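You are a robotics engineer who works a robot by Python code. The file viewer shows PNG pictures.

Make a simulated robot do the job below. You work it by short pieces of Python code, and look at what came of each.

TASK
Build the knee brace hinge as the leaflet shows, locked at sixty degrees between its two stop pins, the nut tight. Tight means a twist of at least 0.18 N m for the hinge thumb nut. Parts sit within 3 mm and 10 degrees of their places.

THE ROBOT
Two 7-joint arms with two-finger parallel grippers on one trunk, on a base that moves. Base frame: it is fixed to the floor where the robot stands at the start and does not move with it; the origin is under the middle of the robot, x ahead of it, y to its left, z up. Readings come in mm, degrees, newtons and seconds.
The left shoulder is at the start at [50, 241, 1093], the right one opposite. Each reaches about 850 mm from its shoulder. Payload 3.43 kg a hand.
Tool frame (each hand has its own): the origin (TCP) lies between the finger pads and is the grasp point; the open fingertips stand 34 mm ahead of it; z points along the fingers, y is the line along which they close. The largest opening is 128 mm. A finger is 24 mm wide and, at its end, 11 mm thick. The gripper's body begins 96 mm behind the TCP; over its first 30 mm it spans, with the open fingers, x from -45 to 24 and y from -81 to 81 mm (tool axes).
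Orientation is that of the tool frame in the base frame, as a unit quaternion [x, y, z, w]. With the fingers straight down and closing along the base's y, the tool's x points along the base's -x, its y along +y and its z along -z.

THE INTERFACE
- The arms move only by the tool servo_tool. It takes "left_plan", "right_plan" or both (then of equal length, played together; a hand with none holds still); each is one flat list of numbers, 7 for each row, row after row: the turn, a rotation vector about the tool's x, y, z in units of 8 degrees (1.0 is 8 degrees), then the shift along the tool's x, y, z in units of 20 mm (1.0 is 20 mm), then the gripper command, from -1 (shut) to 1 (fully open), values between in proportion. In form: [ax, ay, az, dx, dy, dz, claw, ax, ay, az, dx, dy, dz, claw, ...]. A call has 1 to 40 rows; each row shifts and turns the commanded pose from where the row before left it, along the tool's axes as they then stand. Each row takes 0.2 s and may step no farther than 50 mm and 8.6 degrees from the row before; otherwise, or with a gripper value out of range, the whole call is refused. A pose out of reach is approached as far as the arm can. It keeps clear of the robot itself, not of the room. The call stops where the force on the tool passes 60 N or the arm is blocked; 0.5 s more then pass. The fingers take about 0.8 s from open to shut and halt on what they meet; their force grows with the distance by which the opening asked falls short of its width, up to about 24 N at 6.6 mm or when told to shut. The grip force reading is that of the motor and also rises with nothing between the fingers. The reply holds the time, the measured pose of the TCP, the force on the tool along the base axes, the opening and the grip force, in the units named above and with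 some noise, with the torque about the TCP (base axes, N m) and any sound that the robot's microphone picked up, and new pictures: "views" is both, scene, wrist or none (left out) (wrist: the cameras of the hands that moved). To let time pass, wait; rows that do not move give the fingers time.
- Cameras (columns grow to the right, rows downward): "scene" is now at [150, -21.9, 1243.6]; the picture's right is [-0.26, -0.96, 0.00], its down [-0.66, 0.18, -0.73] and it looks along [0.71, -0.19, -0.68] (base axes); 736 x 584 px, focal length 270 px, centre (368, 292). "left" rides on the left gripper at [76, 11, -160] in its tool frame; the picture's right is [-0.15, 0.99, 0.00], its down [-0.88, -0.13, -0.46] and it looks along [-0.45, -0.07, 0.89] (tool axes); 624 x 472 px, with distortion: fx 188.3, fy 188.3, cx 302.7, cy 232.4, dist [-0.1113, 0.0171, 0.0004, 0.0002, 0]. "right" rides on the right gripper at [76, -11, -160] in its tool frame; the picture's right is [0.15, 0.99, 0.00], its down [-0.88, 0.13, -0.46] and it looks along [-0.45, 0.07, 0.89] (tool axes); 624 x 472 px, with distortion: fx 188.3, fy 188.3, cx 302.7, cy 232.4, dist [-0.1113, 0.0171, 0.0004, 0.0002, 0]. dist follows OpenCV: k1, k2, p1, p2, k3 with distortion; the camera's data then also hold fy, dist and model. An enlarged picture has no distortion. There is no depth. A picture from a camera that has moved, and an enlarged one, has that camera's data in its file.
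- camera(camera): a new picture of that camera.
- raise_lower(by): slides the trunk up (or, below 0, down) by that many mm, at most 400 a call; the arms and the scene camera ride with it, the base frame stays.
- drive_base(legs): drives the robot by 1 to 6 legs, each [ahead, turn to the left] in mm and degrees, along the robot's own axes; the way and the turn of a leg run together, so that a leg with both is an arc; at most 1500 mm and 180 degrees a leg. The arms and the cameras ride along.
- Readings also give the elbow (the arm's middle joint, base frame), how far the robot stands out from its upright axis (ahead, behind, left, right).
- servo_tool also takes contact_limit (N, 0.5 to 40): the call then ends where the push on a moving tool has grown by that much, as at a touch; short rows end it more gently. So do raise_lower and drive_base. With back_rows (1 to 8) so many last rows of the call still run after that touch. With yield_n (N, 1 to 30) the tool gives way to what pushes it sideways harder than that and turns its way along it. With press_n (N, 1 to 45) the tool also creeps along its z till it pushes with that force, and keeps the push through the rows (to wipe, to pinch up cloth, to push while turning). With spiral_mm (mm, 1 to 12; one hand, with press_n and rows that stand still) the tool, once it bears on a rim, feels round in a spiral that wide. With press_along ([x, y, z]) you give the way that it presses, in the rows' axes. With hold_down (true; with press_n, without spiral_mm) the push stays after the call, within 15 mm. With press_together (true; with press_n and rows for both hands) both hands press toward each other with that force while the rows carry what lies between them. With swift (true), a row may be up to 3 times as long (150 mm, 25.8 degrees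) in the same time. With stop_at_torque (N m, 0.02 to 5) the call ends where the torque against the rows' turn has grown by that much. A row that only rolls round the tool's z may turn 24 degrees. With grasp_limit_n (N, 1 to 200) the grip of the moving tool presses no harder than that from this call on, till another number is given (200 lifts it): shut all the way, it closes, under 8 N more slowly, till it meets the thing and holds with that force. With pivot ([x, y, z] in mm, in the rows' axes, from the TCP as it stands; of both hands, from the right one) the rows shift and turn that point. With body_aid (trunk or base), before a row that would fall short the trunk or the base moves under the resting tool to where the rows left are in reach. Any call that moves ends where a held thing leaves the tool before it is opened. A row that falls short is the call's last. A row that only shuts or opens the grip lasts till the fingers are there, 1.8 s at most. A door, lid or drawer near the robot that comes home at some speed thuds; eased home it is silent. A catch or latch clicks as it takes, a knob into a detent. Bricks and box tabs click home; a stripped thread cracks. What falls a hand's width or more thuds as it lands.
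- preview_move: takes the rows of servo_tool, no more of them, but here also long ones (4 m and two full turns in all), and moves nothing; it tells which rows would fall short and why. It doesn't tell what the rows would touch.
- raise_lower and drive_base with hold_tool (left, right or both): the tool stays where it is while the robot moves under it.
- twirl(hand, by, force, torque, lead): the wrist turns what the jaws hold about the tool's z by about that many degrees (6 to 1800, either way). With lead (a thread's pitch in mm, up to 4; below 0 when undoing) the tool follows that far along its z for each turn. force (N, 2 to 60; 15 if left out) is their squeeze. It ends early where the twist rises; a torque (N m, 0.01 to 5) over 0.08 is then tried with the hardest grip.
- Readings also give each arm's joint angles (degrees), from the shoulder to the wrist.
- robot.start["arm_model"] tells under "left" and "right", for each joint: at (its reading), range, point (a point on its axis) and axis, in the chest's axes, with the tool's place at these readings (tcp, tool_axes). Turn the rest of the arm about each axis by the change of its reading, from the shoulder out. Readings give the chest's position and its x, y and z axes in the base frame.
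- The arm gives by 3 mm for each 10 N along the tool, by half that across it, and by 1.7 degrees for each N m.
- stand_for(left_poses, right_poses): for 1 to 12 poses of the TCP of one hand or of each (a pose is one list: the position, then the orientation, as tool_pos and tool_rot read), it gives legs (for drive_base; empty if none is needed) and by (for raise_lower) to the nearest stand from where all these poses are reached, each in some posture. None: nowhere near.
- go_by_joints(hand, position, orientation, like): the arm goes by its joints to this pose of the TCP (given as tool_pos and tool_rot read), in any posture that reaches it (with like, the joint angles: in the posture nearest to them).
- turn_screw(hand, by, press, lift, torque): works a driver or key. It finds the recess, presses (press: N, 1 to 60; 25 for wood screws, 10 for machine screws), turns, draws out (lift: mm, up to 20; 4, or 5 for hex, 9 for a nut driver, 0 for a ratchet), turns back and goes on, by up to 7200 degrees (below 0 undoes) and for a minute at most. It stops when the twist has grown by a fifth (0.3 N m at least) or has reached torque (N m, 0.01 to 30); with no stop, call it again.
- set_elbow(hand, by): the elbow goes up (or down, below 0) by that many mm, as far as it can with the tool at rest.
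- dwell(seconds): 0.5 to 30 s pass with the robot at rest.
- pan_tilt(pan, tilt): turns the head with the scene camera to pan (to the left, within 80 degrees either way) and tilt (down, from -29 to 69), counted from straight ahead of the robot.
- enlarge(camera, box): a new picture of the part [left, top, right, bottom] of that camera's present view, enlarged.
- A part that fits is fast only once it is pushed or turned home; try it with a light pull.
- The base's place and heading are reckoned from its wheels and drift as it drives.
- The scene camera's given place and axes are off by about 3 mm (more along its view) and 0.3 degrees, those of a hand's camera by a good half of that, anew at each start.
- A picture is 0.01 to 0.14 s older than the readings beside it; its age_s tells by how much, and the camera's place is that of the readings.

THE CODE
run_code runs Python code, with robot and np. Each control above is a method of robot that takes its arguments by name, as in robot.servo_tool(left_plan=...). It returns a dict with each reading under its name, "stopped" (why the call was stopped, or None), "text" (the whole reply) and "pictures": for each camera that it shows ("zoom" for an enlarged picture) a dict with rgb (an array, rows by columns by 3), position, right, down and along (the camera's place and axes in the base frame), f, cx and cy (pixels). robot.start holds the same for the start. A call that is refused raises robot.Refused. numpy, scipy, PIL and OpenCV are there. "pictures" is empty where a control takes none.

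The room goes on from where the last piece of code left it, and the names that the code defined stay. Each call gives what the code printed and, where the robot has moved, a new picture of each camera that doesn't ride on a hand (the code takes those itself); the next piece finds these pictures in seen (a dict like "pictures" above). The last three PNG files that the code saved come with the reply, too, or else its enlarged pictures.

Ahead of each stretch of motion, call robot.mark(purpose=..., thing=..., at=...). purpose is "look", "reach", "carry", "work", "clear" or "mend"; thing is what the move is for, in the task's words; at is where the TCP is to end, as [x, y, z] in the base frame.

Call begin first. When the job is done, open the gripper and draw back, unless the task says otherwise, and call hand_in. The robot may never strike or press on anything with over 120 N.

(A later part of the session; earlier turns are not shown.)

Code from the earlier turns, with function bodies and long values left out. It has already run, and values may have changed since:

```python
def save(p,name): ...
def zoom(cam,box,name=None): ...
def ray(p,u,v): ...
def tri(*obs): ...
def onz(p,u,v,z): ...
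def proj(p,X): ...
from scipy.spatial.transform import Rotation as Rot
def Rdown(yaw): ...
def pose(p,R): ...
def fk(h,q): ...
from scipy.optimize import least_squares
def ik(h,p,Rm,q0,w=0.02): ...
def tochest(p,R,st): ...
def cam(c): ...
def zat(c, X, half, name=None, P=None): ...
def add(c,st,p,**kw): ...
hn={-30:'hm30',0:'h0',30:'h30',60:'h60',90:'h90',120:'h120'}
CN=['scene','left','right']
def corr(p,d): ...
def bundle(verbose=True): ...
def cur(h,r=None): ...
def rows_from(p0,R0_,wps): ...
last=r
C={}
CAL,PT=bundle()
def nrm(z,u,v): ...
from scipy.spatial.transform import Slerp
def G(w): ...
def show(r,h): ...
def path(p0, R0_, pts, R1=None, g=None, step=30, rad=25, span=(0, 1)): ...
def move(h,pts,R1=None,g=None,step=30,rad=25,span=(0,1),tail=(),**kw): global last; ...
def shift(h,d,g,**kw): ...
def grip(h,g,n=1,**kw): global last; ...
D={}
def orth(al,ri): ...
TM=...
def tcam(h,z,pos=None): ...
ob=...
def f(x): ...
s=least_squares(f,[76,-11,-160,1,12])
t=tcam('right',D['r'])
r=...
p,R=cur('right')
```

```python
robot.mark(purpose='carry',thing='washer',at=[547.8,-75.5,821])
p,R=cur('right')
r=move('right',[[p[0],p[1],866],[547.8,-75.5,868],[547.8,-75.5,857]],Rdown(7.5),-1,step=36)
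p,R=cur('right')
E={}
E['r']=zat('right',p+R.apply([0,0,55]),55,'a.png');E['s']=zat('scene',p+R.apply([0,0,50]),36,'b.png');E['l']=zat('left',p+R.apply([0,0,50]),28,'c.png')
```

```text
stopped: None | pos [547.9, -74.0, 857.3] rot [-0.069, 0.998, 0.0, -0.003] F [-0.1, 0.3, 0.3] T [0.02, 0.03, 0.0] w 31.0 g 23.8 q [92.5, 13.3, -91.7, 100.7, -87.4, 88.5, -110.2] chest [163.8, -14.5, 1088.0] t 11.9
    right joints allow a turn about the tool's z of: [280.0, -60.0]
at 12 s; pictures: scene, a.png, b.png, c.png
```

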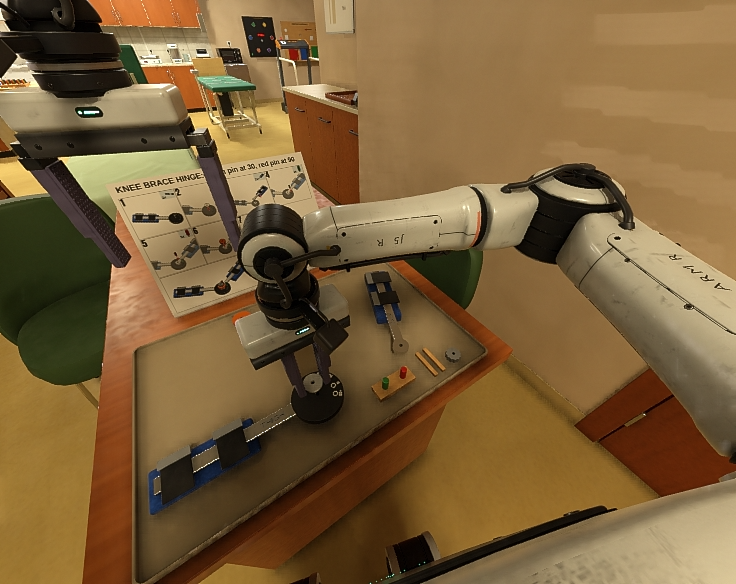

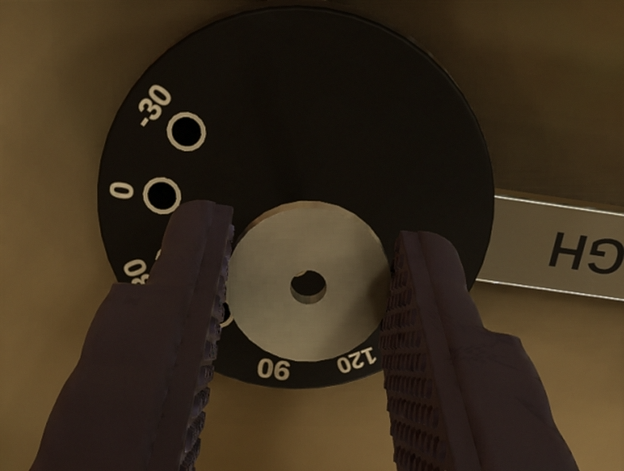

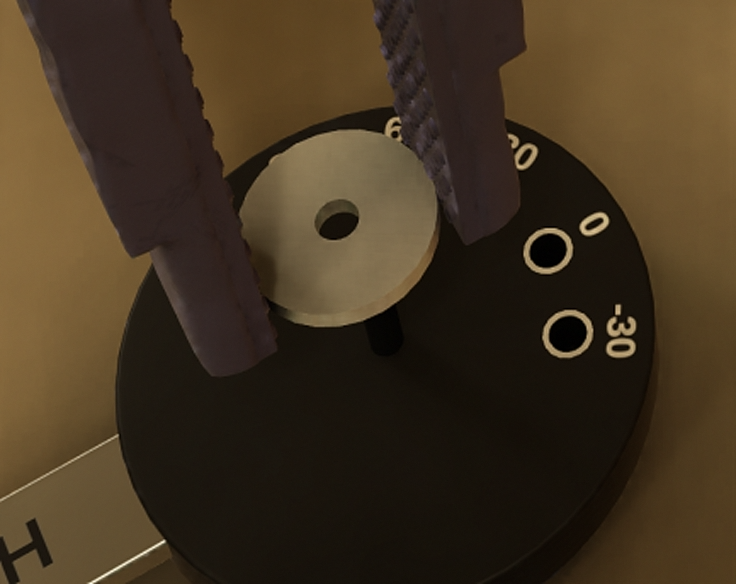

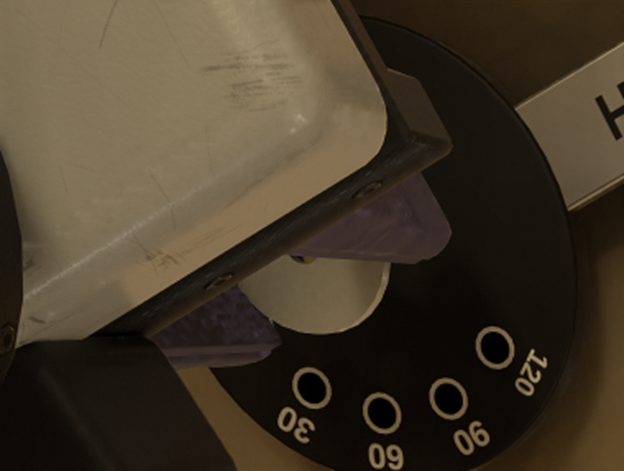

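```python
A=[];b=[]
for k,n in hn.items():
    t=np.radians(k);A+=[[1,0,np.cos(t),-np.sin(t)],[0,1,np.sin(t),np.cos(t)]];b+=list(PT[n][:2])
s=np.linalg.lstsq(np.array(A),np.array(b),rcond=None)[0];print(s,np.hypot(s[2],s[3]),np.degrees(np.arctan2(s[3],s[2])))
AX=np.r_[s[:2],787.08];HD0=np.degrees(np.arctan2(s[3],s[2]))
def anchor(z,c,**marks):
    q=corr(z,CAL[c])
    def f(d):
        qq=dict(q);qq['position']=q['position']+d
        return np.r_[np.ravel([(proj(qq,PT[n])-uv)/z['f']*((PT[n]-qq['position'])@qq['along'])/0.1 for n,uv in marks.items()]),d/1.0]
    s=least_squares(f,np.zeros(3));q['position']=q['position']+s.x;print(c,'shift',s.x,'res',s.fun[:-3]*0.1);return q
def fitcircle(obs,cen,rad,x0,freer=False):
    # obs: (pic,[rim px]) ; cen: (pic,u,v) centre marks
    def f(x):
        rr=x[3] if freer else rad
        o=[np.linalg.norm(onz(z,u,v,x[2])[:2]-x[:2])-rr for z,P in obs for u,v in P]
        for z,u,v in cen:o+=list(2*(onz(z,u,v,x[2])[:2]-x[:2]))
        return o
    s=least_squares(f,np.r_[x0,rad] if freer else x0);return s.x,np.array(s.fun)
er=anchor(E['r'],'right',hm30=(186,131.5),h0=(162,195.3))
es=anchor(E['s'],'scene',hm30=(567.5,333.7),h0=(548,250.7))
el=anchor(E['l'],'left',h30=(311.5,387.5),h60=(381.5,412.5),h90=(448.3,398.5),h120=(495,347.7))
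x,res=fitcircle([(el,[(272,320),(322,333),(360,322),(383,275)])],[(er,308.5,286.5),(es,337,219.5)],16,[546,-74,829]);print(x-AX,res)
print(tri((er,308.5,286.5),(es,337,219.5)))
print(onz(tcam('right',E['r']),308.5,286.5,28),onz(tcam('right',D['r2']),305.5,251,28))
```

```text
[545.74 -74.46   4.22 -30.6 ] 30.889244603624896 -82.15052696234618
right shift [-1.02  1.86 -0.28] res [ 0.04 -0.01 -0.02  0.  ]
scene shift [ 0.    0.03 -0.06] res [ 0.04 -0.03 -0.04  0.03]
left shift [0.14 0.26 0.67] res [-0.06  0.05  0.04  0.08 -0.02  0.    0.04 -0.12]
[-0.52  2.81 43.93] [ 0.23 -0.13  0.36 -0.29  0.13  0.35 -0.23 -0.21]
(array([545.1 , -71.63, 831.2 ]), array([0.16, 0.16]))
[ 0.05  0.05 28.  ] [-0.15  0.01 28.  ]
at 12 s; pictures: none, as the robot has not moved
```

```python
r=shift('right',[0.55,-2.8,-6.0],-1,step=5)
p,R=cur('right')
E['r']=zat('right',p+R.apply([0,0,50]),46,'a.png');E['s']=zat('scene',p+R.apply([0,0,50]),30,'b.png');E['l']=zat('left',p+R.apply([0,0,50]),28,'c.png')
```

```text
stopped: None | pos [547.2, -77.5, 850.4] rot [-0.069, 0.998, 0.0, -0.002] F [-0.6, -0.2, 0.3] T [0.04, -0.03, 0.02] w 31.0 g 23.4 q [92.0, 14.2, -92.2, 101.6, -88.1, 88.0, -110.2] chest [163.8, -14.5, 1088.0] t 13.2
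    right joints allow a turn about the tool's z of: [280.0, -60.0]
at 13 s; pictures: scene, a.png, b.png, c.png
```

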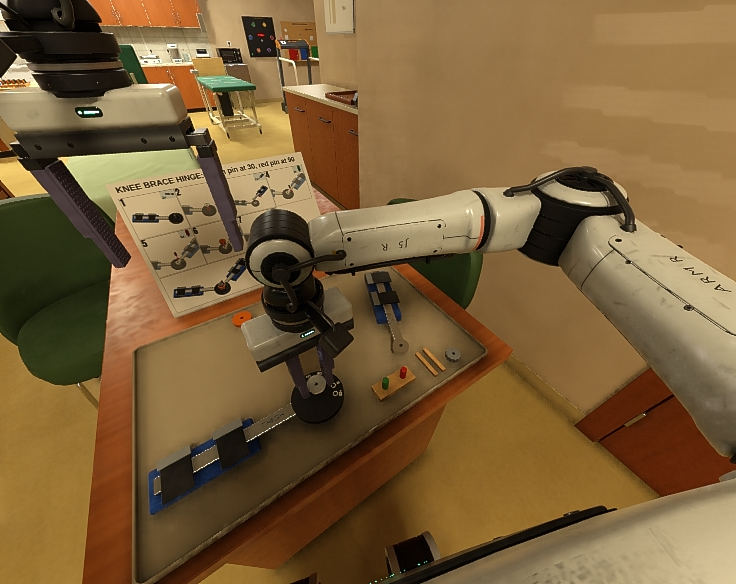

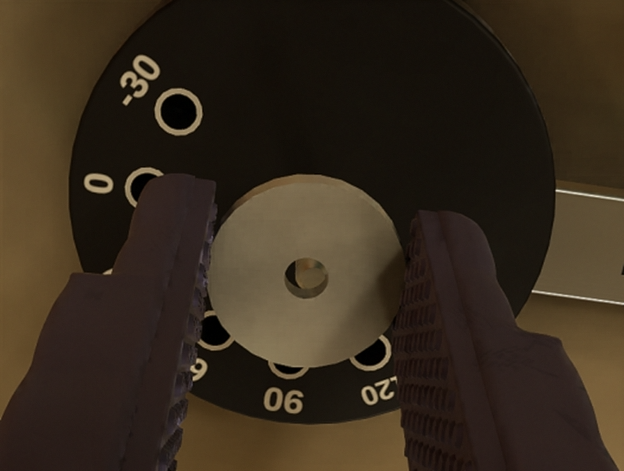

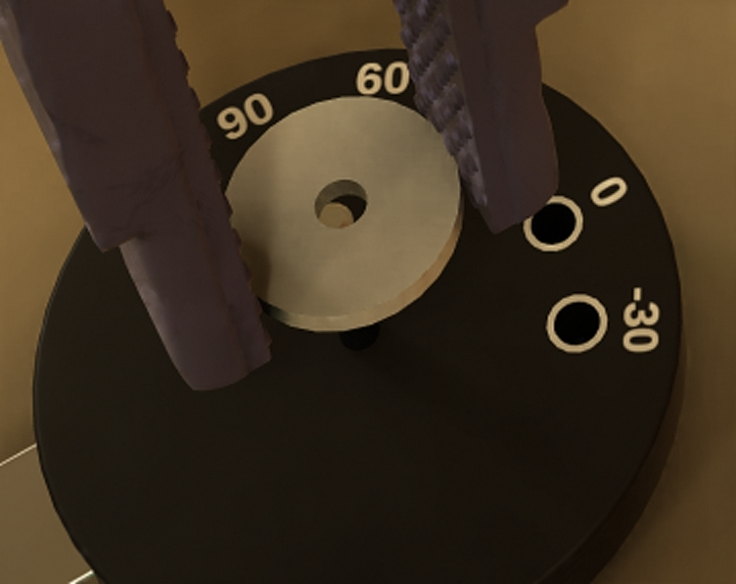

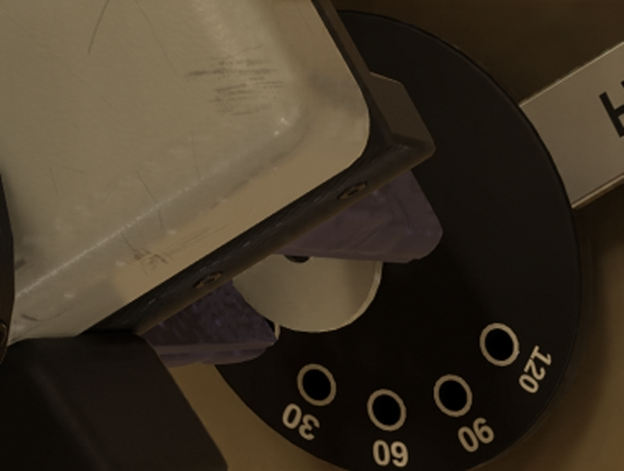

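```python
er=anchor(E['r'],'right',hm30=(178.5,111.5),h120=(370,350),h60=(213,330))
es=anchor(E['s'],'scene',hm30=(577,323.3),h0=(553,223.3))
el=anchor(E['l'],'left',h30=(316.5,384.5),h60=(386.5,410),h90=(453,395.7),h120=(499.5,344.7))
x,res=fitcircle([(el,[(275,324),(315,332),(352,322),(377,275)])],[(er,306.5,278),(es,341,204)],16,[546,-74,829]);print(x-AX,res)
print(tri((er,306.5,278),(es,341,204)),proj(er,PT['bolt']),proj(es,PT['bolt']))
print(E['r']['position'])
```

```text
right shift [ 0.    1.34 -0.17] res [-0.01 -0.09 -0.17  0.13  0.2  -0.04]
scene shift [ 0.04  0.16 -0.15] res [-0.   -0.05 -0.    0.05]
left shift [-0.07  0.29  0.57] res [-0.06  0.07  0.01 -0.02 -0.01 -0.    0.07 -0.05]
[-1.59 -1.71 37.49] [ 0.13 -0.26  0.22 -0.11  0.21  0.17 -0.2  -0.14]
(array([544.22, -76.16, 824.42]), array([0.12, 0.12])) [313.19 275.62] [330.53 219.84]
[ 472.5 -100.  1012.2]
at 13 s; pictures: none, as the robot has not moved
```

```python
r=shift('right',[1.5,1.6,-1.2],-1,step=5)
p,R=cur('right')
E['r']=zat('right',p+R.apply([0,0,50]),46,'a.png');E['s']=zat('scene',p+R.apply([0,0,50]),30,'b.png');E['l']=zat('left',p+R.apply([0,0,50]),28,'c.png')
print(E['r']['position'])
```

```text
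stopped: None | pos [548.4, -76.4, 850.6] rot [-0.069, 0.998, 0.0, -0.004] F [-0.3, -0.2, -0.2] T [-0.02, 0.04, 0.04] w 31.0 g 23.8 q [91.9, 14.0, -92.3, 101.1, -88.2, 87.9, -110.4] chest [163.8, -14.4, 1088.0] t 13.7
    right joints allow a turn about the tool's z of: [280.0, -60.0]
[ 474.4  -99.7 1011.1]
at 14 s; pictures: scene, a.png, b.png, c.png
```

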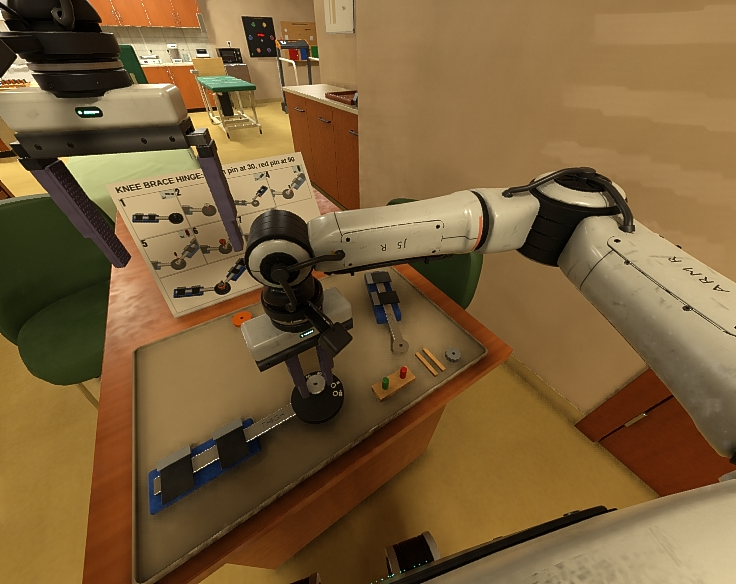

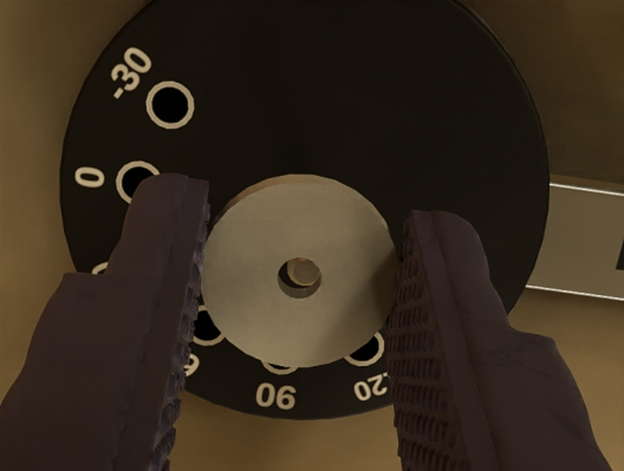

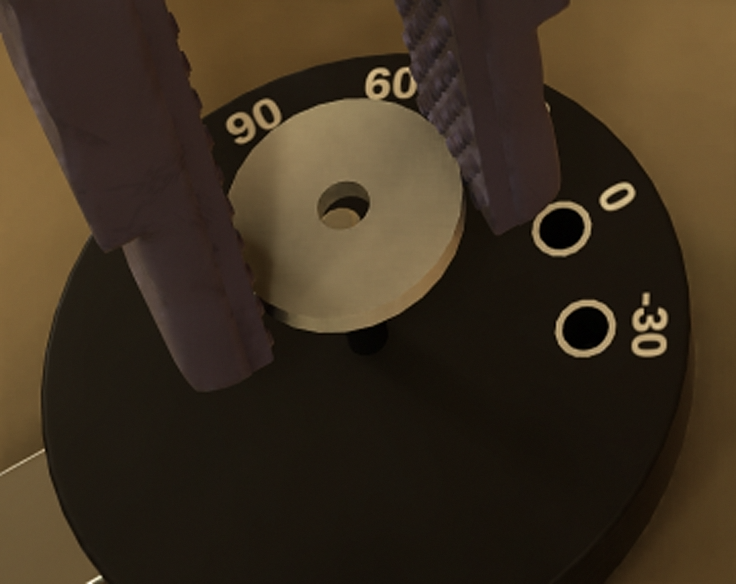

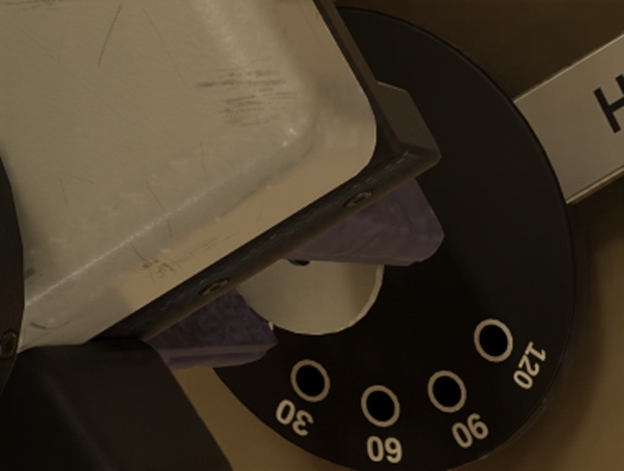

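```python
er=anchor(E['r'],'right',hm30=(170,104.5),bolt=(304.5,271.5))
es=anchor(E['s'],'scene',hm30=(585.5,328),h0=(561.7,228))
el=anchor(E['l'],'left',h30=(310,381),h60=(380,406.3),h90=(446.7,391.7),h120=(493.3,340.5))
x,res=fitcircle([(el,[(275,325),(315,334),(352,324),(377,278)])],[(er,300,277.5),(es,343.3,205.5)],16,[546,-74,829]);print(x-AX,res)
d=AX-x
if np.linalg.norm(d[:2])<1.3:
    p,R=cur('right');a=p+[d[0],d[1],-0.5]
    w=[(a,R,-1),(a+[0,0,-1.5],R,-1),(a+[0,0,-3.5],R,-1),(a+[0,0,-6],R,-1)]+[(a+[0,0,-z],R,-1) for z in (10,15,20,24,27,29,30.5,32)]
    r=robot.servo_tool(right_plan=rows_from(p,R,w),contact_limit=5);last=r;show(r,'right')
    p,R=cur('right')
    E['r']=zat('right',p+R.apply([0,0,34]),50,'a.png');E['s']=zat('scene',p+R.apply([0,0,30]),30,'b.png');E['l']=zat('left',p+R.apply([0,0,30]),28,'c.png')
```

```text
right shift [-0.4   1.81 -0.63] res [-0.09  0.12  0.11 -0.12]
scene shift [ 0.06  0.11 -0.13] res [ 0.01 -0.05 -0.02  0.05]
left shift [-0.    0.23  0.57] res [-0.08 -0.    0.02 -0.03 -0.01  0.04  0.07  0.  ]
[-0.38 -1.13 36.63] [ 0.13 -0.11  0.31 -0.11 -0.24  0.1   0.13 -0.06]
stopped: stopped in row 8 (right hand): the force on the tool changed by as much as was asked; the commanded pose now lies on the row's line, as far along as the tool got | pos [547.9, -75.1, 833.1] rot [-0.069, 0.998, 0.001, -0.003] F [-1.2, -1.2, 0.1] T [-0.02, 0.01, 0.0] w 31.0 g 23.5 q [90.3, 13.5, -93.6, 100.6, -90.0, 86.5, -110.4] chest [163.7, -14.5, 1087.9] t 15.9
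    right joints allow a turn about the tool's z of: [280.0, -60.0]
    stopped in row 8 (right hand): the force on the tool changed by as much as was asked; the commanded pose now lies on the row's line, as far along as the tool got
at 16 s; pictures: scene, a.png, b.png, c.png
```

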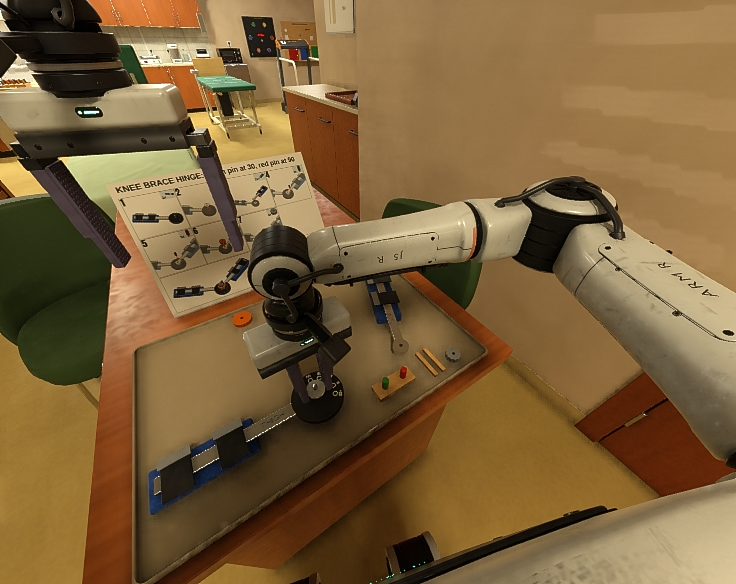

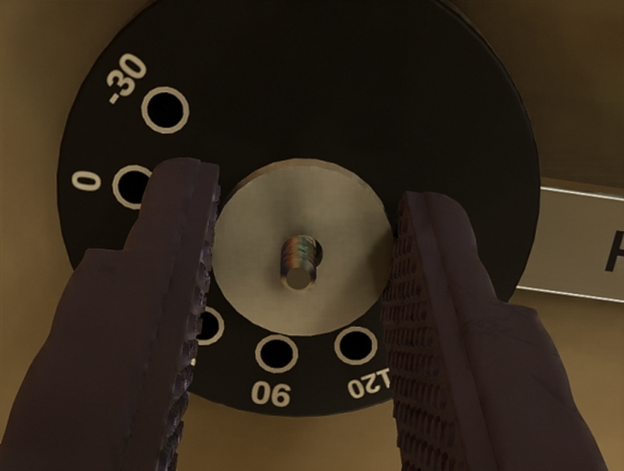

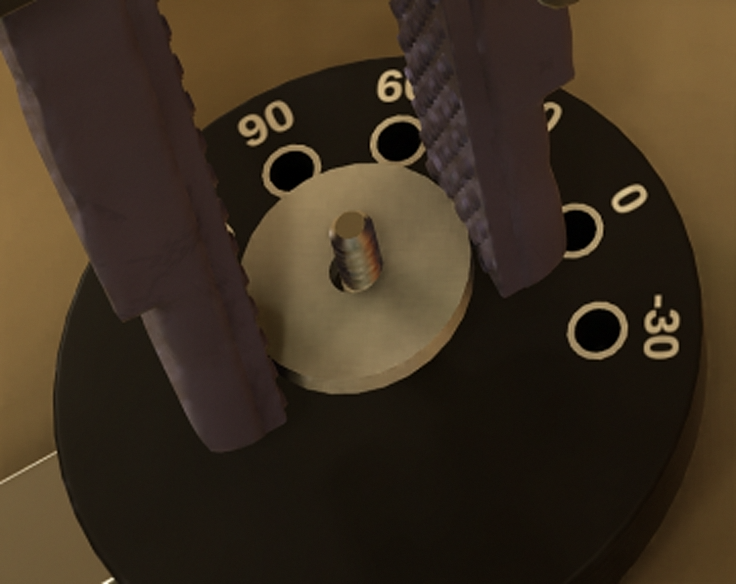

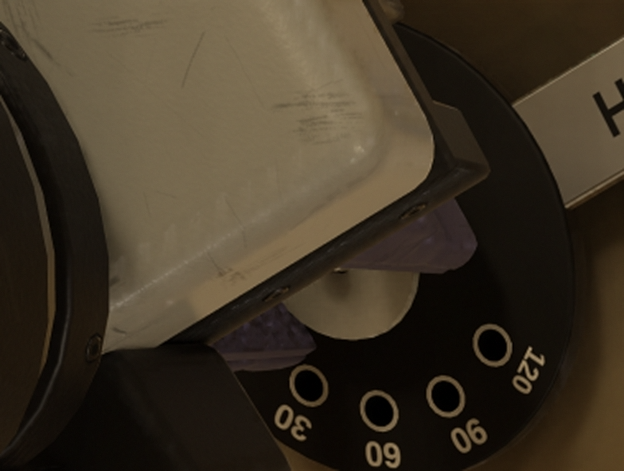

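```python
p,R=cur('right');a=p+[-0.4,-0.7,-1]
w=[(a,R,-1)]+[(a+[0,0,-z],R,-1) for z in (3,6,8.5,10.5,11.5)]
r=robot.servo_tool(right_plan=rows_from(p,R,w),contact_limit=7);last=r;show(r,'right')
p,R=cur('right')
E['s']=zat('scene',p+R.apply([0,0,30]),30,'a.png')
F={}
F['s']=zat('scene',[690,-285,790],62,'b.png');F['l']=zat('left',[640,-270,790],40,'c.png')
```

```text
stopped: stopped in row 3 (right hand): the force on the tool changed by as much as was asked; the commanded pose now lies on the row's line, as far along as the tool got | pos [547.7, -75.1, 833.1] rot [-0.069, 0.998, 0.0, -0.003] F [0.3, 0.1, 0.2] T [-0.03, 0.03, 0.0] w 31.0 g 23.8 q [90.3, 13.5, -93.6, 100.7, -90.0, 86.5, -110.4] chest [163.7, -14.5, 1087.9] t 17.1
    right joints allow a turn about the tool's z of: [280.0, -60.0]
    stopped in row 3 (right hand): the force on the tool changed by as much as was asked; the commanded pose now lies on the row's line, as far along as the tool got
at 17 s; pictures: scene, a.png, b.png, c.png
```

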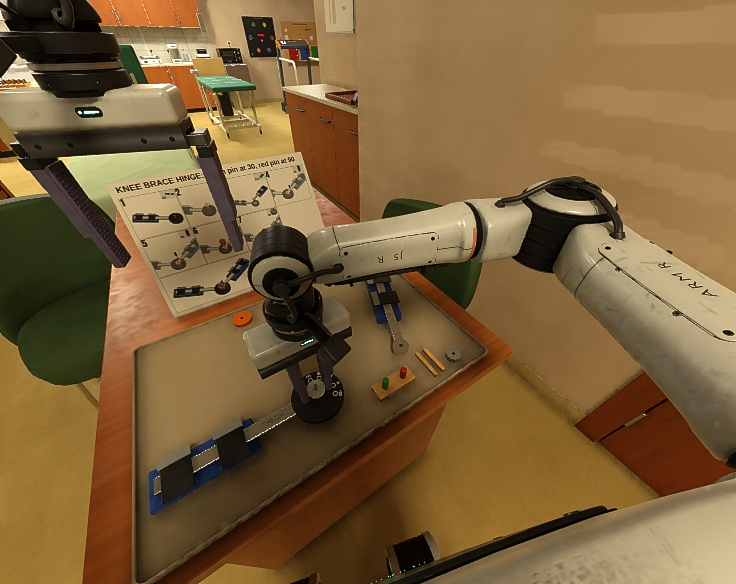

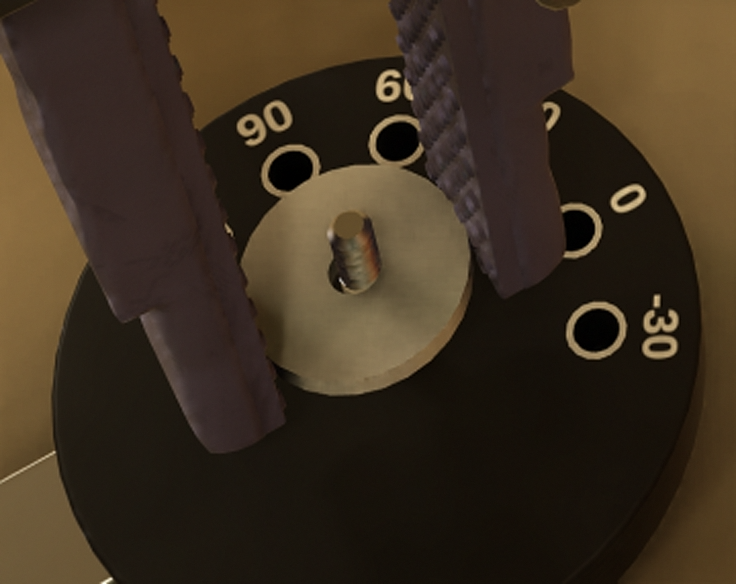

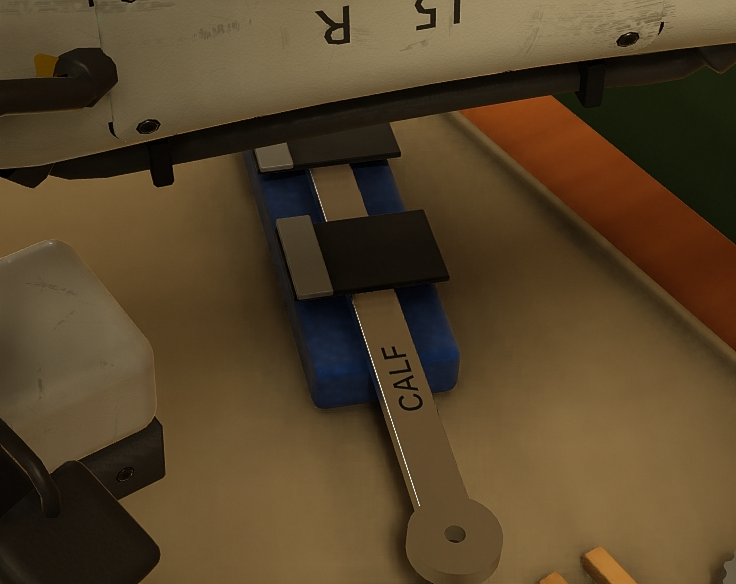

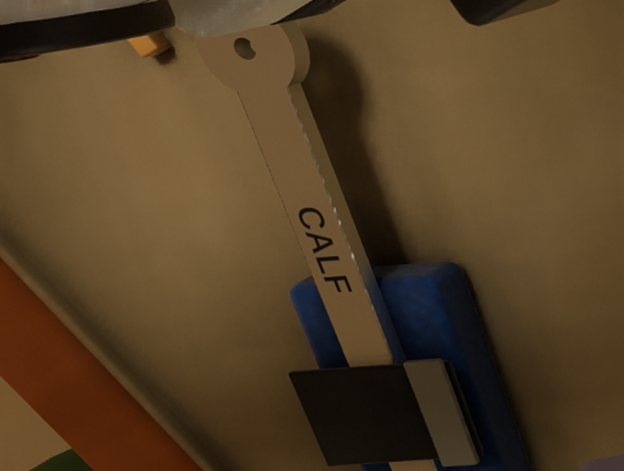

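```python
p,R=cur('right')
E['r']=zat('right',p+R.apply([0,0,34]),50);E['r2']=zat('right',p+R.apply([0,0,28]),20,'a.png')
E['s2']=zat('scene',p+R.apply([0,0,28]),12,'b.png')
es=anchor(E['s'],'scene',hm30=(596,330),bolt=(349,222.5),h90=(291,171))
print(proj(es,AX+[0,0,19.3]))
x,res=fitcircle([(es,[(243,262),(300,180),(365,164),(440,190),(469,255),(440,330),(345,382),(280,362)])],[],16,AX+[0,0,19.3]);print(x-AX,res)
```

```text
scene shift [-0.08  0.15 -0.35] res [ 0.02 -0.25  0.09  0.34 -0.11 -0.09]
[361.21 270.77]
[ 2.13  0.75 16.88] [-0.38  0.48 -0.08 -0.12 -0.06 -0.1   0.42 -0.2 ]
at 17 s; pictures: a.png, b.png
```

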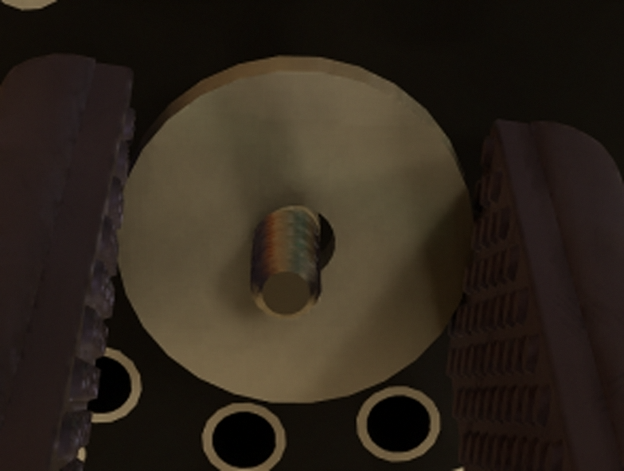

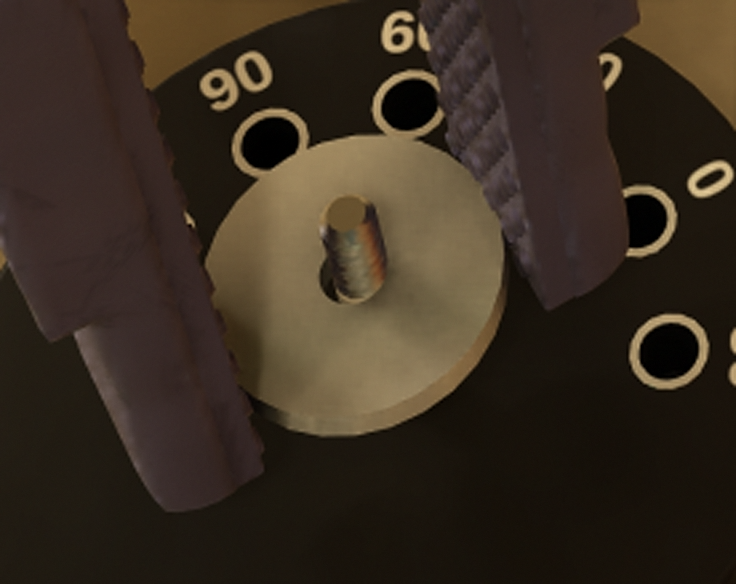

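```python
p,R=cur('right');a=p+[0,-0.9,0.2]
w=[(a,R,-1)]+[(a+[0,0,-z],R,-1) for z in (0.5,2,4.5,7.5,10,12,13)]
r=robot.servo_tool(right_plan=rows_from(p,R,w),contact_limit=7);last=r;show(r,'right')
p,R=cur('right')
E['s']=zat('scene',p+R.apply([0,0,30]),30,'a.png');E['r2']=zat('right',p+R.apply([0,0,28]),40,'b.png')
```

```text
stopped: None | pos [547.2, -77.9, 820.1] rot [-0.07, 0.998, 0.0, -0.002] F [1.2, 0.9, 0.6] T [0.0, -0.08, -0.02] w 31.0 g 24.0 q [89.1, 13.8, -94.7, 101.1, -91.6, 85.4, -110.1] chest [163.9, -14.5, 1088.0] t 19.0
    right joints allow a turn about the tool's z of: [280.0, -60.0]
at 19 s; pictures: scene, a.png, b.png
```

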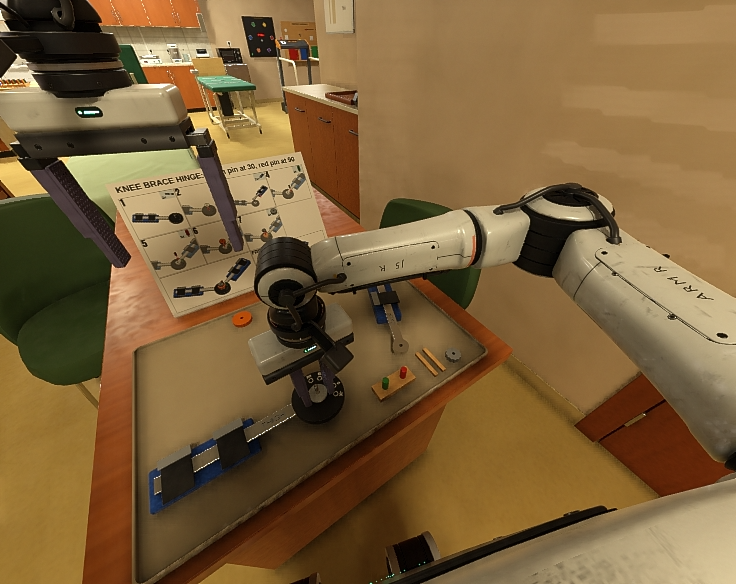

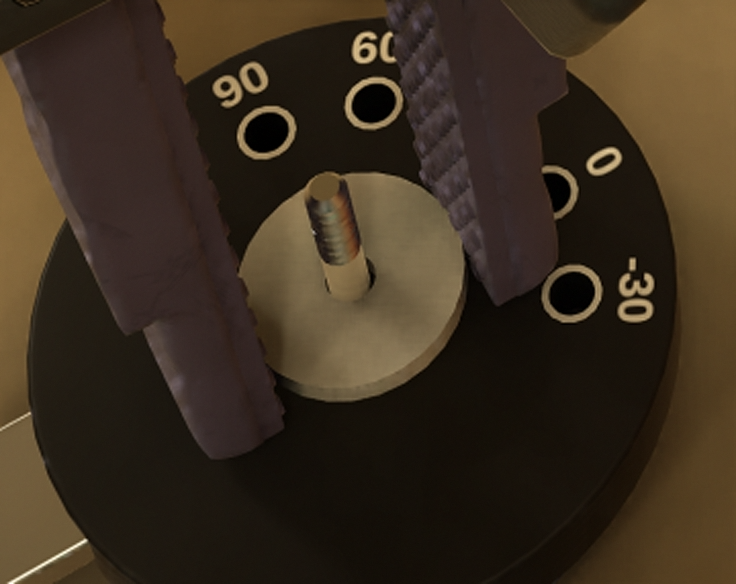

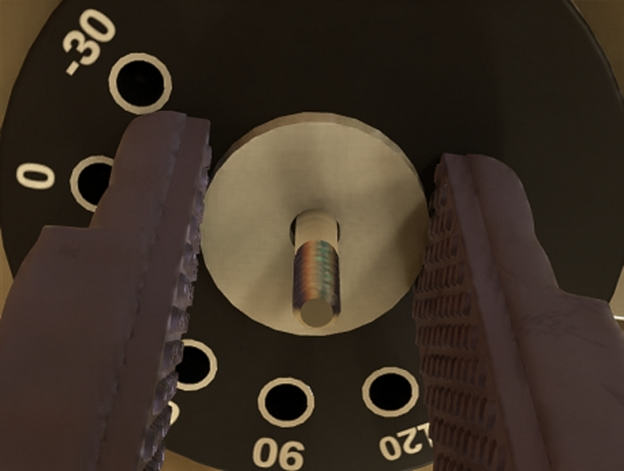

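```python
fs=corr(F['s'],CAL['scene']);fl=corr(F['l'],CAL['left']);fl['position']=fl['position']+[0,.25,.6]
h=tri((fs,455,534),(fl,245,47.5));print(h)
a=(onz(fs,355,294,797.9)+onz(fs,393,290,797.9))/2;b=(onz(fs,313,168,797.9)+onz(fs,349,165,797.9))/2;h0=onz(fs,455,534,797.9)
u=(b-h0)/np.linalg.norm(b-h0);hd=np.degrees(np.arctan2(u[1],u[0]));print(h0,a,b,hd,(a-h0)@u,(b-h0)@u)
pc=tri((fs,459,352),(fl,290,292));print('pad corner',pc,(pc[0]-h0)@u)
gp=h0+u*101+[2,-1.2,0];print(gp)
robot.mark(purpose='clear',thing='washer',at=[547,-77,868])
r=grip('right',G(40))
robot.mark(purpose='reach',thing='calf bar',at=[float(gp[0]),float(gp[1]),825])
p,R=cur('right')
r=move('right',[[p[0],p[1],875],[gp[0],gp[1],872],[gp[0],gp[1],846]],Rdown(hd),lambda s:G(40 if s<0.3 else 30),step=40,rad=20,span=(0.15,0.9))
p,R=cur('right')
F['r']=zat('right',p+R.apply([42,0,45]),110,'a.png');F['s2']=zat('scene',p+R.apply([20,0,45]),45,'b.png');F['sd']=zat('scene',AX,36,'c.png')
```

```text
(array([ 568.23, -253.74,  797.95]), array([0.35, 0.35]))
[ 568.49 -254.13  797.9 ] [ 680.75 -283.01  797.9 ] [ 754.27 -301.49  797.9 ] -14.302975464717353 115.91126936928902 191.7175355993132
pad corner (array([ 647.13, -301.88,  787.18]), array([0.86, 0.86])) 87.99901710431486
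[ 668.36 -280.28  797.9 ]
stopped: None | pos [547.3, -76.3, 819.8] rot [-0.07, 0.998, 0.0, -0.002] F [0.1, 0.7, 0.3] T [0.0, 0.0, -0.01] w 40.0 g 0.1 q [89.1, 13.6, -94.7, 100.8, -91.5, 85.4, -110.3] chest [163.8, -14.4, 1088.0] t 20.5
    left_mean force: [-0.04, 0.0, -0.08]
    right_mean force: [0.46, -0.03, 0.06]
    right joints allow a turn about the tool's z of: [280.0, -60.0]
stopped: None | pos [668.1, -281.7, 848.4] rot [0.126, 0.992, -0.002, 0.001] F [-0.4, -0.4, -0.4] T [-0.01, -0.01, 0.04] w 30.1 g 0.0 q [90.5, 31.8, -91.5, 79.4, -89.5, 88.8, -127.7] chest [163.8, -14.5, 1088.0] t 23.1
    right joints allow a turn about the tool's z of: [300.0, -40.0]
at 23 s; pictures: scene, a.png, b.png, c.png
```

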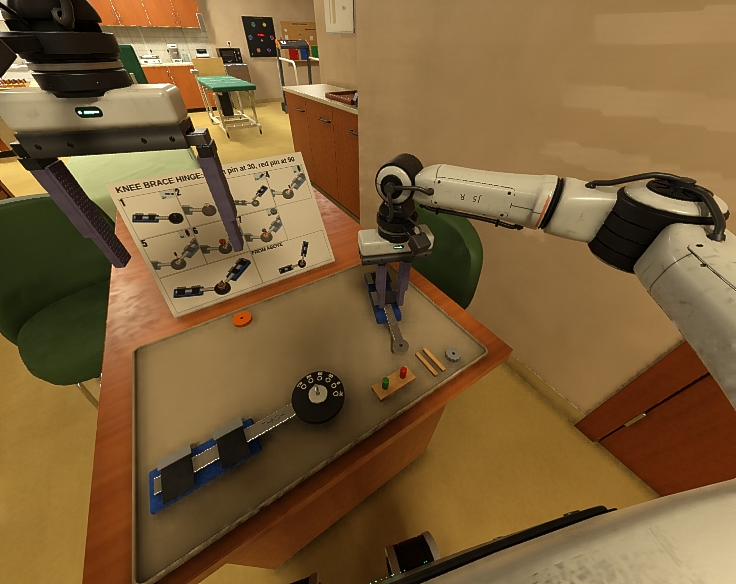

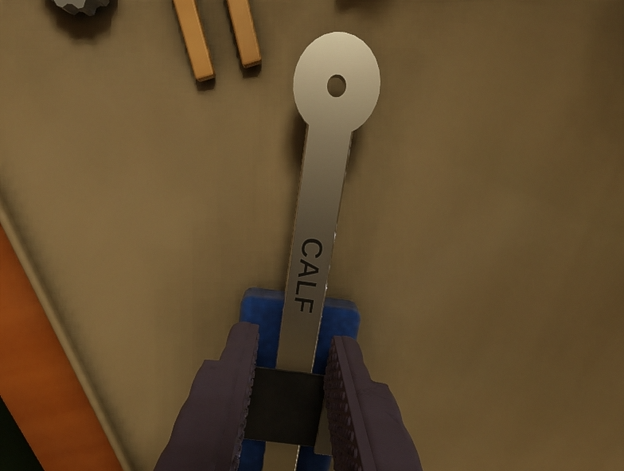

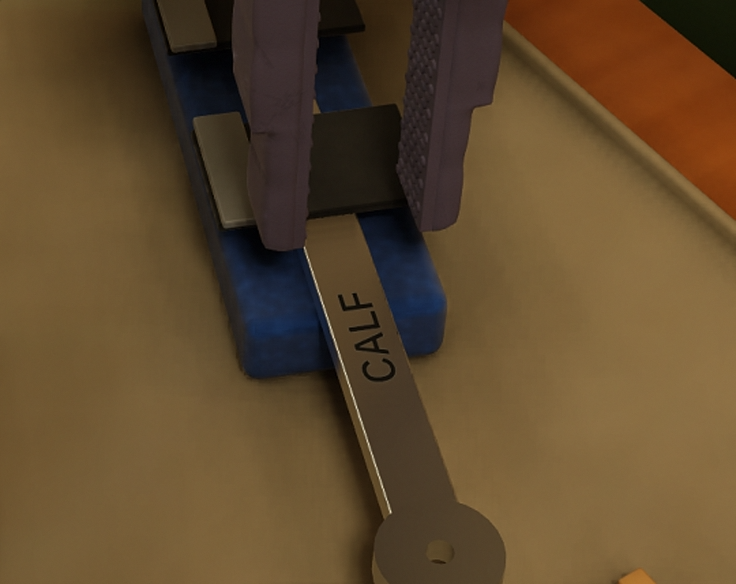

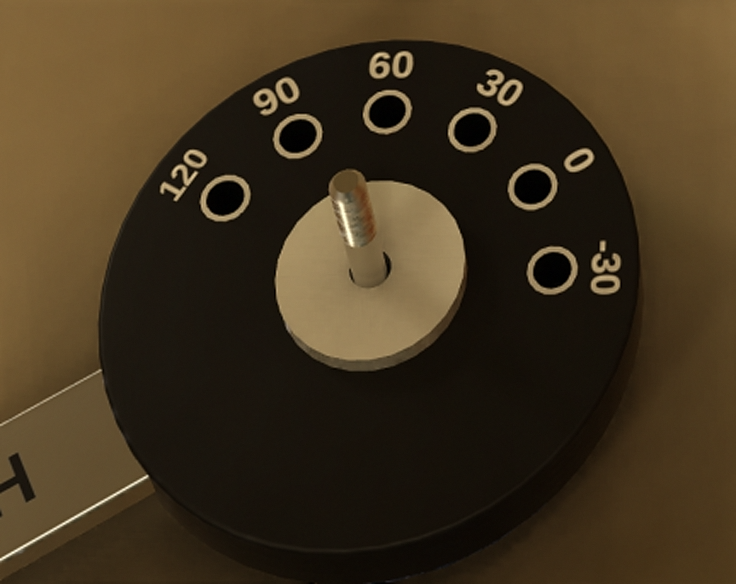

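```python
es=anchor(F['sd'],'scene',hm30=(552,270),h0=(532.7,186.5),h30=(472,130),h60=(387,112),h90=(297.5,135.5),h120=(225.3,198),bolt=(346.5,181.5))
print('washer centre px at 3mm',proj(es,AX+[0,0,3]))
t=tcam('right',F['r'])
for zz in (50,52,54):
    print(zz,'hole',onz(t,336.5,85.5,zz),'edges',onz(t,276,368,zz),onz(t,311,372,zz),'strap',onz(t,293,370,zz-2),'eye',onz(t,293.5,80,zz),onz(t,380.5,86,zz))
F['r3']=zat('right',p+R.apply([0,0,50]),40,'a.png')
F['l3']=zat('left',p+R.apply([0,0,45]),26,'b.png')
print(F['r']['position'],R.inv().apply(F['r']['position']-p))
```

```text
scene shift [ 0.59  0.91 -0.01] res [ 0.1  -0.27 -0.05 -0.15 -0.01 -0.15 -0.09 -0.   -0.01  0.22 -0.08  0.17  0.15  0.17]
washer centre px at 3mm [369.13 268.01]
50 hole [101.44   1.58  50.  ] edges [-13.43  -5.9   50.  ] [-13.04  10.86  50.  ] strap [-12.42   2.11  48.  ] eye [100.79 -14.3   50.  ] [103.65  17.61  50.  ]
52 hole [101.68   1.69  52.  ] edges [-14.28  -5.86  52.  ] [-13.89  11.07  52.  ] strap [-13.27   2.23  50.  ] eye [101.03 -14.33  52.  ] [103.92  17.88  52.  ]
54 hole [101.92   1.81  54.  ] edges [-15.14  -5.82  54.  ] [-14.75  11.27  54.  ] strap [-14.12   2.35  52.  ] eye [101.26 -14.37  54.  ] [104.18  18.14  54.  ]
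[ 590.8 -273.  1007.8] [  76.62  -11.49 -159.55]
at 23 s; pictures: a.png, b.png
```

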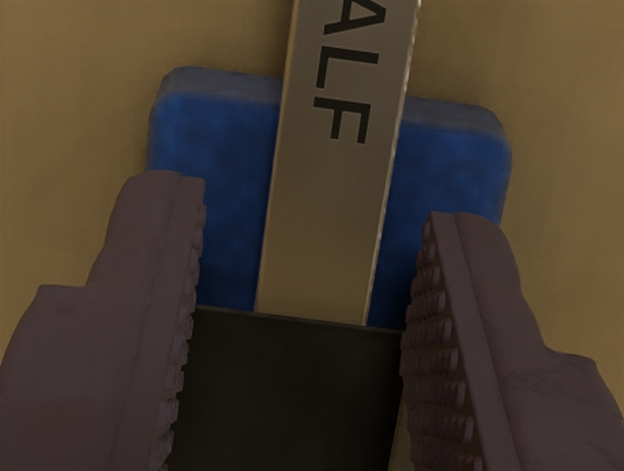

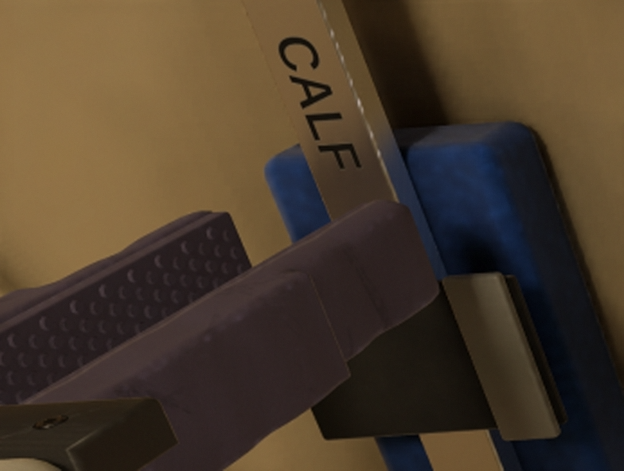

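```python
p,R=cur('right')
r=move('right',[p+R.apply([1.7,1.8,8]),p+R.apply([1.7,1.8,22.0])],R*Rot.from_euler('z',-0.4,degrees=True),G(26),step=8,rad=3,contact_limit=3)
p,R=cur('right')
F['r3']=zat('right',p+R.apply([0,0,34]),40,'a.png')
F['l3']=zat('left',p+R.apply([0,0,30]),22,'b.png')
F['s3']=zat('scene',p+R.apply([0,0,30]),24,'c.png')
```

```text
stopped: None | pos [666.9, -278.6, 824.8] rot [0.126, 0.992, -0.002, 0.001] F [0.2, -0.5, 0.3] T [0.03, -0.01, -0.03] w 26.1 g 0.2 q [88.3, 31.4, -92.4, 79.5, -91.0, 86.5, -127.1] chest [163.8, -14.5, 1088.0] t 24.4
    right joints allow a turn about the tool's z of: [300.0, -40.0]
at 24 s; pictures: scene, a.png, b.png, c.png
```

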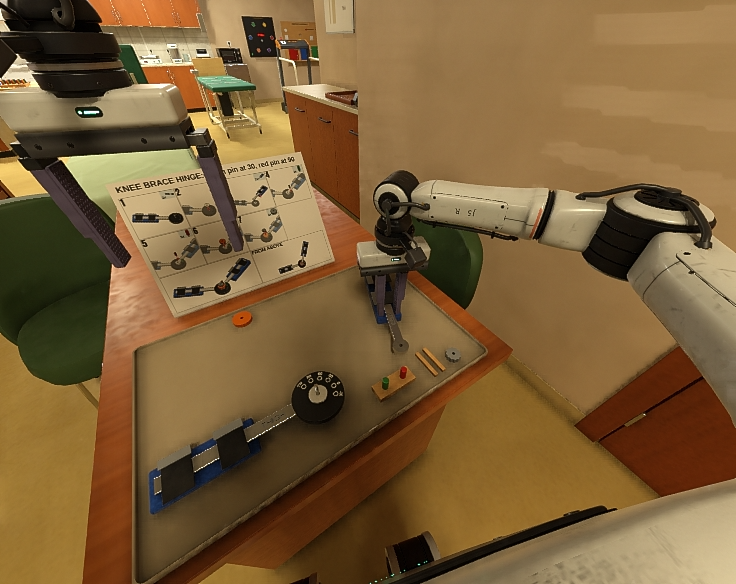

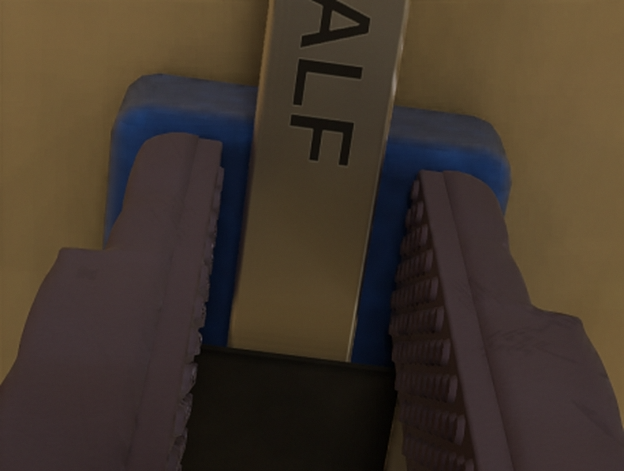

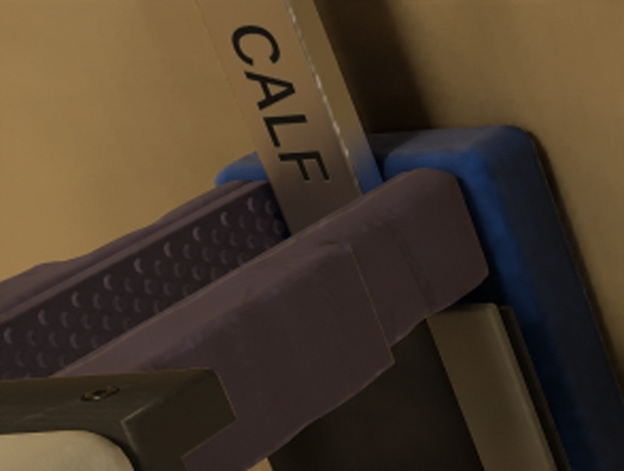

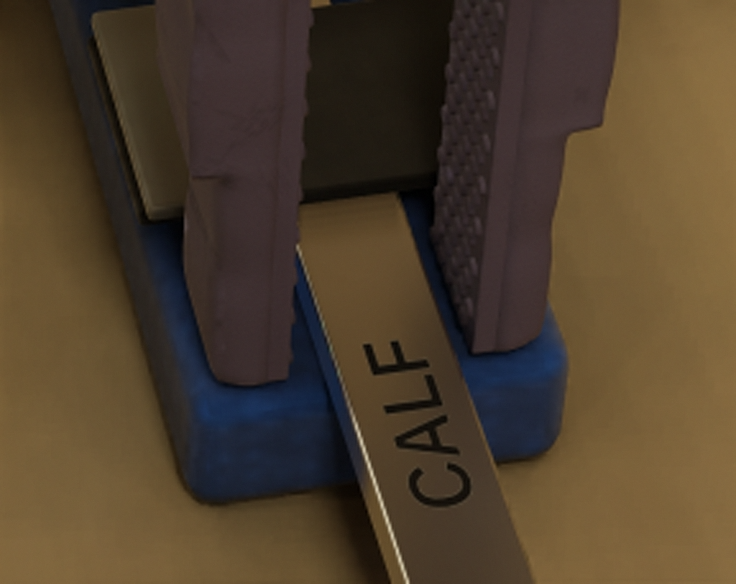

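```python
r=grip('right',-1)
from scipy.ndimage import map_coordinates,gaussian_filter
from scipy.optimize import minimize
def projn(p,X):
    q=np.asarray(X)-p['position'];d=q@p['along'];return np.stack([p['cx']+p['f']*(q@p['right'])/d,p['cy']+p['f']*(q@p['down'])/d],-1)
TH=np.linspace(0,2*np.pi,48,endpoint=False);UC=np.stack([np.cos(TH),np.sin(TH),0*TH],1)
def samp(I,z,X):
    uv=projn(z,X);return map_coordinates(I,[uv[...,1]-.5,uv[...,0]-.5],order=1,mode='nearest')
def ring(z,X,rng=3.0):
    I=gaussian_filter(z['rgb'].astype(float).mean(2),1.2)
    def prof(d):
        c=X+[d[0],d[1],0];return samp(I,z,c+3.85*UC)-np.maximum(samp(I,z,c+2.6*UC),samp(I,z,c+5.0*UC))
    g=np.arange(-rng,rng+.01,.4);b=max(((prof((x,y)).clip(0).mean(),x,y) for x in g for y in g))
    s=minimize(lambda d:-prof(d).clip(0).mean(),b[1:],method='Nelder-Mead',options=dict(initial_simplex=np.array(b[1:])+np.array([[0,0],[.2,0],[0,.2]]),xatol=.01))
    pr=prof(s.x);return X+[s.x[0],s.x[1],0],(pr>15).mean()
RH=30.89
def holes(ax,hd): return {n:ax+RH*np.array([np.cos(np.radians(hd+k)),np.sin(np.radians(hd+k)),0]) for k,n in hn.items()}
def disc(z,rng=3.0,minfrac=0.7,free=False):
    HH=holes(AX,HD0);ob={}
    for n,X in HH.items():
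        c,fr=ring(z,X,rng)
        if fr>minfrac: ob[n]=c
    def f(x): 
        hh=holes(np.r_[x[:2],AX[2]],x[2]);return np.r_[np.ravel([hh[n][:2]-c[:2] for n,c in ob.items()]),(x[2]-HD0)*0.05]
    s=least_squares(f,np.r_[AX[:2],HD0]);return s.x,list(ob),np.abs(s.fun).max()
LOFF=np.array([0,.25,.6])
def ws(z): return corr(z,CAL['scene'])
def wl(z):
    q=corr(z,CAL['left']);q['position']=q['position']+LOFF;return q
def wr(z): return corr(z,CAL['right'])
a=disc(ws(zat('scene',AX,36)));b=disc(wl(zat('left',AX,28)));print(AX,HD0,a,b)
p,R=cur('right')
F['hole0']=zat('right',p+R.apply([100,0,28]),30,'a.png')
```

```text
stopped: None | pos [666.8, -278.7, 824.8] rot [0.126, 0.992, -0.003, 0.001] F [-0.7, -0.7, 0.2] T [0.03, -0.05, -0.04] w 17.5 g 24.7 q [88.3, 31.4, -92.4, 79.5, -91.1, 86.5, -127.1] chest [163.8, -14.5, 1088.0] t 25.2
    left_mean force: [0.09, -0.02, -0.2]
    right_mean force: [-0.33, -0.02, -0.3]
    right joints allow a turn about the tool's z of: [300.0, -40.0]
[545.74 -74.46 787.08] -82.15052696234618 (array([545.24, -75.23, -82.65]), ['hm30', 'h0', 'h30', 'h60', 'h90', 'h120'], np.float64(0.08206771295135695)) (array([545.19, -75.15, -82.32]), ['hm30', 'h0', 'h30', 'h60', 'h90', 'h120'], np.float64(0.06804792172390961))
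at 25 s; pictures: scene, a.png
```

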